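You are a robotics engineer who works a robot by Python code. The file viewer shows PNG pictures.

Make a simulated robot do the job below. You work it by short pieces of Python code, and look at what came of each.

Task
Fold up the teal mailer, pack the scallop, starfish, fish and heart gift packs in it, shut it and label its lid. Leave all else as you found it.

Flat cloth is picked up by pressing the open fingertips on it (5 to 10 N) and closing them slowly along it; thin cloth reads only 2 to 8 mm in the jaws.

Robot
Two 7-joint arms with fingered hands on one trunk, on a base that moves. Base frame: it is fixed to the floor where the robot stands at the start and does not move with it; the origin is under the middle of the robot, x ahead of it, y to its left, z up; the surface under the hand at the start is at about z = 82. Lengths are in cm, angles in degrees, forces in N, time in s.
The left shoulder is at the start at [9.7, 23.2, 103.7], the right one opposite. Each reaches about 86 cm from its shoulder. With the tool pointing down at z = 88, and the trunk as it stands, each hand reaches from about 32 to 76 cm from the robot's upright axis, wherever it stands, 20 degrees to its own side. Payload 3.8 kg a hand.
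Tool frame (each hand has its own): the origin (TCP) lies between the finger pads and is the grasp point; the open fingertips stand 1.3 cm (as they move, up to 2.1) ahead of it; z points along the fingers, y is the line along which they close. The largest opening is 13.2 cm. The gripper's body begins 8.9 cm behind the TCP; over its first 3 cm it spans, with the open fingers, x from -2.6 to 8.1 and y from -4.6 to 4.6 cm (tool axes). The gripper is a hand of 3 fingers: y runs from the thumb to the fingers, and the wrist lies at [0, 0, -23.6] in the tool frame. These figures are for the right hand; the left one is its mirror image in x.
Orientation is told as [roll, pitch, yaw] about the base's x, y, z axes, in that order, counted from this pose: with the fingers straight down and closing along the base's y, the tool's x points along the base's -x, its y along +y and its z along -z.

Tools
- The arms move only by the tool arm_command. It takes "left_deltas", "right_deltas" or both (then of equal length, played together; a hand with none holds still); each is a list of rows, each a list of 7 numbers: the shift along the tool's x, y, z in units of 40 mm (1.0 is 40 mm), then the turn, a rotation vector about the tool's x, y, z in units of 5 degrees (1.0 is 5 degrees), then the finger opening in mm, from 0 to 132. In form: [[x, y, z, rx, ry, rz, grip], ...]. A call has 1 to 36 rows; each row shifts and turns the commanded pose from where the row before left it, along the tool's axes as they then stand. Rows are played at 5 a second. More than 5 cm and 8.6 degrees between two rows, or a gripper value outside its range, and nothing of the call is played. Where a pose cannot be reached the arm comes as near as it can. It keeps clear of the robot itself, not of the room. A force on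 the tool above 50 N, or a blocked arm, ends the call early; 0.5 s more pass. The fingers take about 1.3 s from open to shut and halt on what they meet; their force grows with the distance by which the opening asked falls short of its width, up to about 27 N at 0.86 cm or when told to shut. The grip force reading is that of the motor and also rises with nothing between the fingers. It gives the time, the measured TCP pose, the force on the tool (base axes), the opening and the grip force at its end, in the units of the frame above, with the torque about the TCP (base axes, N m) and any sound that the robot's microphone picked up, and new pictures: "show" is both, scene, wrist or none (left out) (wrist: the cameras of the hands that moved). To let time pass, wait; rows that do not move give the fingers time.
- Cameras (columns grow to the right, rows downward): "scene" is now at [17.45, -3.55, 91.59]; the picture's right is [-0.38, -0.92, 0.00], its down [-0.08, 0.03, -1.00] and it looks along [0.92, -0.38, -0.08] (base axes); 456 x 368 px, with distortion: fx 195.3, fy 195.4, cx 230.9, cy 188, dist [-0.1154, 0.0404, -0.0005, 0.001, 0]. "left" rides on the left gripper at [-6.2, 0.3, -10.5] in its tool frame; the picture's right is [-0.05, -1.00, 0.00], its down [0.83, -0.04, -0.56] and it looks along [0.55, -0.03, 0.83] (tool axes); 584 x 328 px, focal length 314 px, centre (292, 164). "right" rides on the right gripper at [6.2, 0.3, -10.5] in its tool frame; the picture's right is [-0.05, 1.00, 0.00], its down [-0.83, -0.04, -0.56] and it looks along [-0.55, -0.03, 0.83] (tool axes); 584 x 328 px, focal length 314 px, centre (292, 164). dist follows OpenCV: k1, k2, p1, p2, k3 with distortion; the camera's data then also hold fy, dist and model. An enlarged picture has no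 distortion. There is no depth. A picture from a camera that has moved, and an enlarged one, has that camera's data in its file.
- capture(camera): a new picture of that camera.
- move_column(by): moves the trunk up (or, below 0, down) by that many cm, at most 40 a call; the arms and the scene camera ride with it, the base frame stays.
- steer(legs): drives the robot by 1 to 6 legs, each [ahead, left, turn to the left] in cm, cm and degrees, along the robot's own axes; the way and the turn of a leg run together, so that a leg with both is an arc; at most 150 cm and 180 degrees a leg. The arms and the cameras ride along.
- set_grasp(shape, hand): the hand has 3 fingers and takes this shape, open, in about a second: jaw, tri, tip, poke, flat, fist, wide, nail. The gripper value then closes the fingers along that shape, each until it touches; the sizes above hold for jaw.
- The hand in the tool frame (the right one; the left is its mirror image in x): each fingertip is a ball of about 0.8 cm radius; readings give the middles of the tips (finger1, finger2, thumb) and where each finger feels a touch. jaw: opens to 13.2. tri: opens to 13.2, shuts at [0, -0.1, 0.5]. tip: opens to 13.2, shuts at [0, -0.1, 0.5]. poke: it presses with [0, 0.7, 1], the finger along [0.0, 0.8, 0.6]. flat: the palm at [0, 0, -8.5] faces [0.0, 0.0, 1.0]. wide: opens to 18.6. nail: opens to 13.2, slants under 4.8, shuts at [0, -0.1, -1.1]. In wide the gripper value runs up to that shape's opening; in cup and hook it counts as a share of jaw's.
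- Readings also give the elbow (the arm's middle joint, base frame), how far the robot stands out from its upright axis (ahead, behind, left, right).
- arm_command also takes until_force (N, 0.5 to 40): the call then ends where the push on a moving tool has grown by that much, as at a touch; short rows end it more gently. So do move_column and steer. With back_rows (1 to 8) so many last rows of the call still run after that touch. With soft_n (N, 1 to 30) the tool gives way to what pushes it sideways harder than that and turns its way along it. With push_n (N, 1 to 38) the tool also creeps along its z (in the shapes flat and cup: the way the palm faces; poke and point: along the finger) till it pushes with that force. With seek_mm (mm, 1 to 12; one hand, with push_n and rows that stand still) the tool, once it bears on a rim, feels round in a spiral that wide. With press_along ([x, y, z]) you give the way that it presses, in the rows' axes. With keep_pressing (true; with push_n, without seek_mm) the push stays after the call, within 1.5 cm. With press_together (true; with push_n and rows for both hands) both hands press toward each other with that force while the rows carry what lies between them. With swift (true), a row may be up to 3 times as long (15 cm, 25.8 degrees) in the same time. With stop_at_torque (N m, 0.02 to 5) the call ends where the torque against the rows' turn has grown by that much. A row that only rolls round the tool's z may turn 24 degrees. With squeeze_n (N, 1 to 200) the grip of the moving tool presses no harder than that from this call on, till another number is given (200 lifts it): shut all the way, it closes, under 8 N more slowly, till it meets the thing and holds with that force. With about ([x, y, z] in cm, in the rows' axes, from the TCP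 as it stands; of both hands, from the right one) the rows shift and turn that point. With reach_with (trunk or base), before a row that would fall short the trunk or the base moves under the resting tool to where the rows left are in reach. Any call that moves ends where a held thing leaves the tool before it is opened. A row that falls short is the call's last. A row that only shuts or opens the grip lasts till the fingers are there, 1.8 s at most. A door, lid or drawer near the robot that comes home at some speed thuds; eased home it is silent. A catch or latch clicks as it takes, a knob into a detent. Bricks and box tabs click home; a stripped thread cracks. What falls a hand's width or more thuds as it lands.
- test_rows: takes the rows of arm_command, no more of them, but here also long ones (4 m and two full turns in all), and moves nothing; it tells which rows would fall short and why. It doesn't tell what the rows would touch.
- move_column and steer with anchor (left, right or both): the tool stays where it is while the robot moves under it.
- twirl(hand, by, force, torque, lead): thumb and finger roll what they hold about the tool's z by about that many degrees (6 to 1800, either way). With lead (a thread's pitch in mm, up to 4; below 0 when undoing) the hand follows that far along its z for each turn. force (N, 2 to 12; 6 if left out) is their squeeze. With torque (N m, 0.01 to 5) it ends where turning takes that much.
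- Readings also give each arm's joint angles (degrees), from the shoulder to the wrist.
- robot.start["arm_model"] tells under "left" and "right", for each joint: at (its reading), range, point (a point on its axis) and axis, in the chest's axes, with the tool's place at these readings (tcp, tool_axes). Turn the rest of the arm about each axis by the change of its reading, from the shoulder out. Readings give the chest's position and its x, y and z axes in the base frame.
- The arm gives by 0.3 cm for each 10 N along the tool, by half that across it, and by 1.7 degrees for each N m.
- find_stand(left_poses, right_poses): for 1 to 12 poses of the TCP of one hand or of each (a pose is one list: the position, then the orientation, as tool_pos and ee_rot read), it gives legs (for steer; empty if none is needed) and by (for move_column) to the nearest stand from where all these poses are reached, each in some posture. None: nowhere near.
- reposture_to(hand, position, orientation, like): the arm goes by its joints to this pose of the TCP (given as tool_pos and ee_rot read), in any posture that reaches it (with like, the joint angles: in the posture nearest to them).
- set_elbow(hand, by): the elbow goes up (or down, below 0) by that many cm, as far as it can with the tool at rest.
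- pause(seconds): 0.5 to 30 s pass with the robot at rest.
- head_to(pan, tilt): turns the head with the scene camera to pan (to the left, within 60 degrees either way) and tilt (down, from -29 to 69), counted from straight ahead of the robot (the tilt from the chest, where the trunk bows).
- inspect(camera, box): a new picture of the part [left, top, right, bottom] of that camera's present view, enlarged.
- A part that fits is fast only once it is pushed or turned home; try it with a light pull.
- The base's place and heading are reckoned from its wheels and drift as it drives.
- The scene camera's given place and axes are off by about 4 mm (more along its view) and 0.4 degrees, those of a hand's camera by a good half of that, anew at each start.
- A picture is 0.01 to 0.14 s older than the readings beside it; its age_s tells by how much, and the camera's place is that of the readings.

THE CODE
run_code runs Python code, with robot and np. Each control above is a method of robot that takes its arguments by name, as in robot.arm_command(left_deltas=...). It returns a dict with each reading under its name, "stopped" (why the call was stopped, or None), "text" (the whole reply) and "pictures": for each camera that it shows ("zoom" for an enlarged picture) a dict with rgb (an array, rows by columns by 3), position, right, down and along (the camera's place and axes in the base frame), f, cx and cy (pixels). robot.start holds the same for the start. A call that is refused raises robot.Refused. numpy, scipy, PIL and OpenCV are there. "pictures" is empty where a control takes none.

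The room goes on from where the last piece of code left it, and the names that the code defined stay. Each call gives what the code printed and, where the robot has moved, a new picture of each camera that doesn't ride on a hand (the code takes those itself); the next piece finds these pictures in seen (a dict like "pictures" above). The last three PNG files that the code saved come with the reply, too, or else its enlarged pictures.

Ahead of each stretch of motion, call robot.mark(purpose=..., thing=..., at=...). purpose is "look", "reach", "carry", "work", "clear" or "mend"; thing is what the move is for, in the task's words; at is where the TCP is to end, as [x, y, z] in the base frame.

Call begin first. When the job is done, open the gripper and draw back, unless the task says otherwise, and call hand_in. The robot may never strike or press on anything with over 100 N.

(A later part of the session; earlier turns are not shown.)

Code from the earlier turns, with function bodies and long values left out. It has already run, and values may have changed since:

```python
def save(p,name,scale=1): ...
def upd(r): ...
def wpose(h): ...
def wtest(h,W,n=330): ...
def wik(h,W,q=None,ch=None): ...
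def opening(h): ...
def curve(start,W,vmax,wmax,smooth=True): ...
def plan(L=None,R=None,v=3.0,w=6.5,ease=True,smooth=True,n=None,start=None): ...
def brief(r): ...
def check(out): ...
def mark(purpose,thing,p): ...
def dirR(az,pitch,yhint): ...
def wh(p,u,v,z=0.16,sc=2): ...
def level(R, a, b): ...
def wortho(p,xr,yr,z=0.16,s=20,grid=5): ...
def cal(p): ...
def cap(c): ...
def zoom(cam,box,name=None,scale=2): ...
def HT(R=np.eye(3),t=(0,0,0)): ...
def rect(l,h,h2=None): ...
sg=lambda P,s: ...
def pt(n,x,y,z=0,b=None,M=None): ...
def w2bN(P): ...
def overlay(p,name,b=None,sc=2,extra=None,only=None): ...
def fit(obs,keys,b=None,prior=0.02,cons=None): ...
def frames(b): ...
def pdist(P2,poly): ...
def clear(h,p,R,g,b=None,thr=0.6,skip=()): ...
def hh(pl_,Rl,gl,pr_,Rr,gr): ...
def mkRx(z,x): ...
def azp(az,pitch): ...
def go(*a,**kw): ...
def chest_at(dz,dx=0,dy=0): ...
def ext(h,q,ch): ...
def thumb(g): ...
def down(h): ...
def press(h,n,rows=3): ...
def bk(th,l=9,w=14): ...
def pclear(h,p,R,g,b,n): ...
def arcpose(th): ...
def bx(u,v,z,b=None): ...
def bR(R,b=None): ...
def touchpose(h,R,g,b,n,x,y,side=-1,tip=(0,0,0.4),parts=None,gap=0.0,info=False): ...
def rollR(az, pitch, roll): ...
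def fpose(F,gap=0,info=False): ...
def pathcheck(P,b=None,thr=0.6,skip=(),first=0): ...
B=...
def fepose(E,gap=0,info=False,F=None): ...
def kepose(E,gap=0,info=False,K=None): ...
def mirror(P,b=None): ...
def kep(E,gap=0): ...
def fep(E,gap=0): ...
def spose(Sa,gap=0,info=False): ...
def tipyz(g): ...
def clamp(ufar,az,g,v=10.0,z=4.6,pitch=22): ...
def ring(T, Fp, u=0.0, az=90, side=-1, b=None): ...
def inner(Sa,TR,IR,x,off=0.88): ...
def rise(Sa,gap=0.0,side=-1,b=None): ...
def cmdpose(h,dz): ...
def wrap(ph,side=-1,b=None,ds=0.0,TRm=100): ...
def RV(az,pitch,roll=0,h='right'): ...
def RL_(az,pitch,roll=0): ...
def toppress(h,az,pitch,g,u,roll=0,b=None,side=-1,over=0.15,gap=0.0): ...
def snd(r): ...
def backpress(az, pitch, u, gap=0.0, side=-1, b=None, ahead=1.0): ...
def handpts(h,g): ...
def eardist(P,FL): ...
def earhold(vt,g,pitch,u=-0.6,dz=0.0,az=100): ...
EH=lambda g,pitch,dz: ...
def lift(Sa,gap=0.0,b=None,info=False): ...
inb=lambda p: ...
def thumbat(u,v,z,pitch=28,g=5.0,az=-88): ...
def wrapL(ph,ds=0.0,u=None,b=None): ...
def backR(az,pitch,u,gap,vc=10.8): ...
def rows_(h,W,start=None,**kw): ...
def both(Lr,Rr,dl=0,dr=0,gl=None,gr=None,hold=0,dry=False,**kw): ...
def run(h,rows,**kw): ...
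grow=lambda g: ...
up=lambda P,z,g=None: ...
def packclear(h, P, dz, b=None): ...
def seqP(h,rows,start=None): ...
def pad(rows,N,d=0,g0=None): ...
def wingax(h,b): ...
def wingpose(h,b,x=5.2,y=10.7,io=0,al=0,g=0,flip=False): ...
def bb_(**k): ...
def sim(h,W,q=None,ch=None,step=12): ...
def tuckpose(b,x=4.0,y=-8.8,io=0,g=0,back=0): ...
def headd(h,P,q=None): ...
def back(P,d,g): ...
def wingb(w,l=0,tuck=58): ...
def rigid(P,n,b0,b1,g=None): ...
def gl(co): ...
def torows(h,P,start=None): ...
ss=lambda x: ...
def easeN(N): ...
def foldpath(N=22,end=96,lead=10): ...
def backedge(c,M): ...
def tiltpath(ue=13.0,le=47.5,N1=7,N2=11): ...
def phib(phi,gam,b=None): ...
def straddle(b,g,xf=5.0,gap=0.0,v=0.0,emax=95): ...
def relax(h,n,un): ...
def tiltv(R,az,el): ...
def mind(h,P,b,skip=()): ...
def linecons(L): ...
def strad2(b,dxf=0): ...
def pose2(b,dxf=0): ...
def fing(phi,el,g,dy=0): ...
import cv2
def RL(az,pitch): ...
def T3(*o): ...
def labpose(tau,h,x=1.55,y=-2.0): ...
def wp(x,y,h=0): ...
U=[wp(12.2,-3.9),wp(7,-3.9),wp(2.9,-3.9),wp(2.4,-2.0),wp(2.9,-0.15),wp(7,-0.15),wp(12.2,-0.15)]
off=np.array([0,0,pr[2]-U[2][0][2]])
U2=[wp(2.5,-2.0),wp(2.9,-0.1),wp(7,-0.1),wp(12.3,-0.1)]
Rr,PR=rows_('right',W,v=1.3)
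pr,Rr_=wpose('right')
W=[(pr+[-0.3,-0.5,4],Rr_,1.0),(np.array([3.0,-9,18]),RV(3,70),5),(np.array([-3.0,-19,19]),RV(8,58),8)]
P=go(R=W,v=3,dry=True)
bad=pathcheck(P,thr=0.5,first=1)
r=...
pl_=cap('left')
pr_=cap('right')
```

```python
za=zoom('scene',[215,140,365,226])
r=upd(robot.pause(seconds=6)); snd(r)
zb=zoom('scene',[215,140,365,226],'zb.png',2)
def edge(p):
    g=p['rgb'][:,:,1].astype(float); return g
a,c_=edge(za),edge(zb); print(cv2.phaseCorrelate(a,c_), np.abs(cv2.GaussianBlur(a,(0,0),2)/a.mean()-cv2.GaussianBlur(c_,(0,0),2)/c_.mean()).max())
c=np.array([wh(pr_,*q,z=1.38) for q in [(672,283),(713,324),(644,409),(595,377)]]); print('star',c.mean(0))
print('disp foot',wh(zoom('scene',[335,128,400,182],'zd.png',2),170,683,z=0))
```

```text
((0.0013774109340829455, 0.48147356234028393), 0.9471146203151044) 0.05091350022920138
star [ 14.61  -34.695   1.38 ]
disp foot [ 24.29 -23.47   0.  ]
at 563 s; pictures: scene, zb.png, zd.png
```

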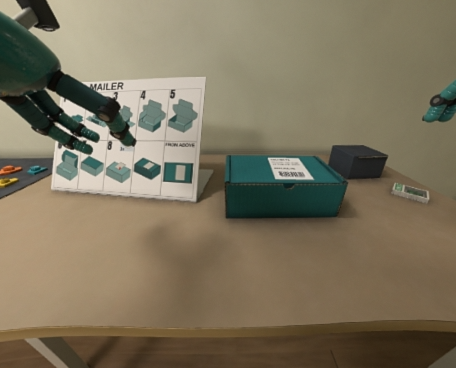

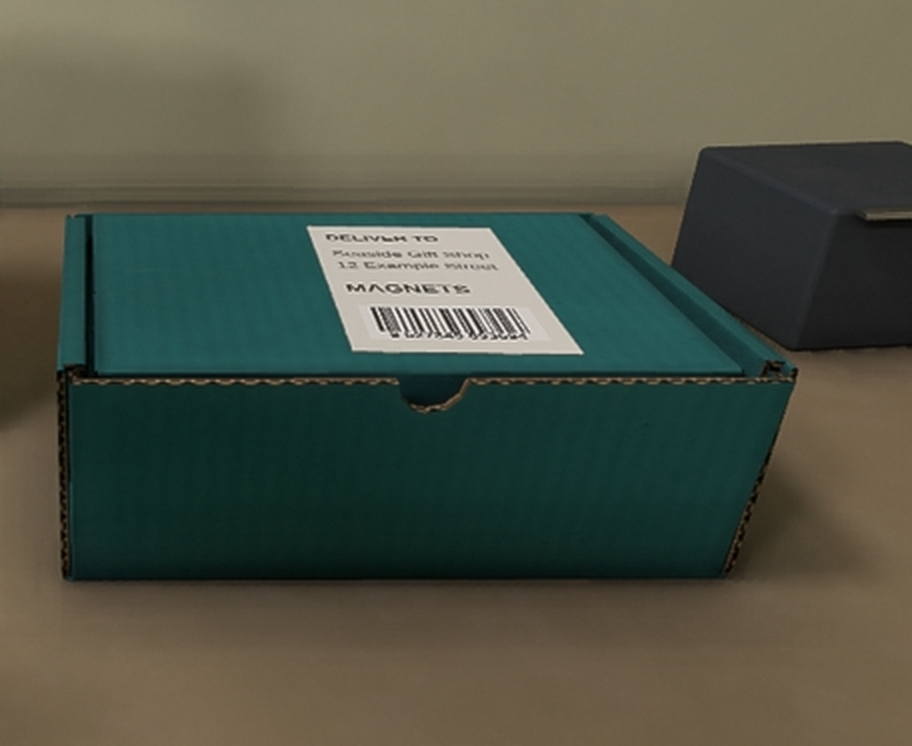

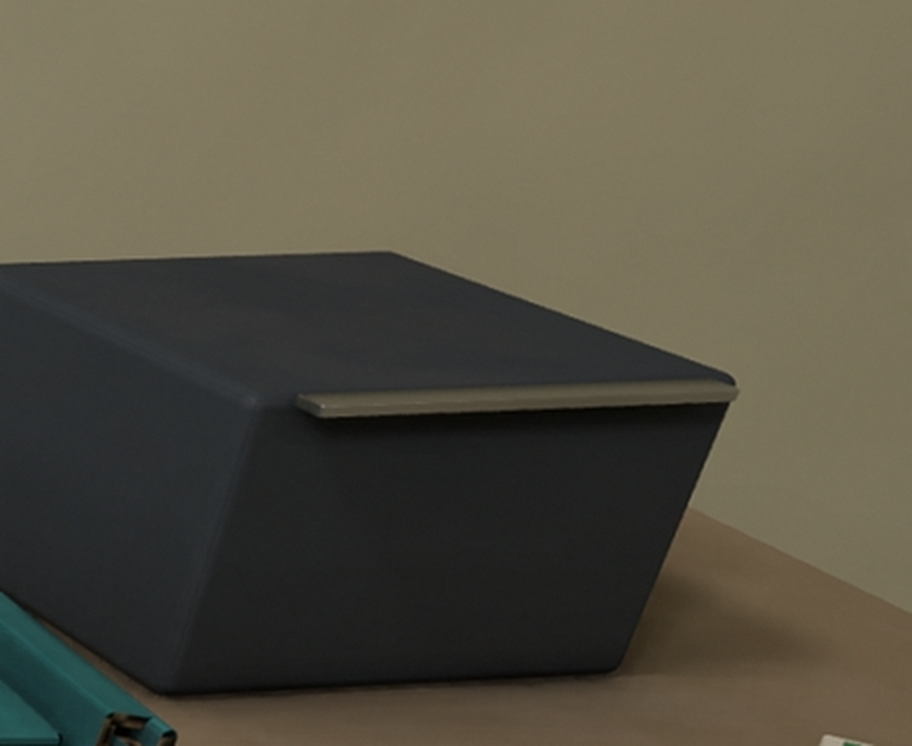

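Request:
hand_in()

```text
Handed in.
```

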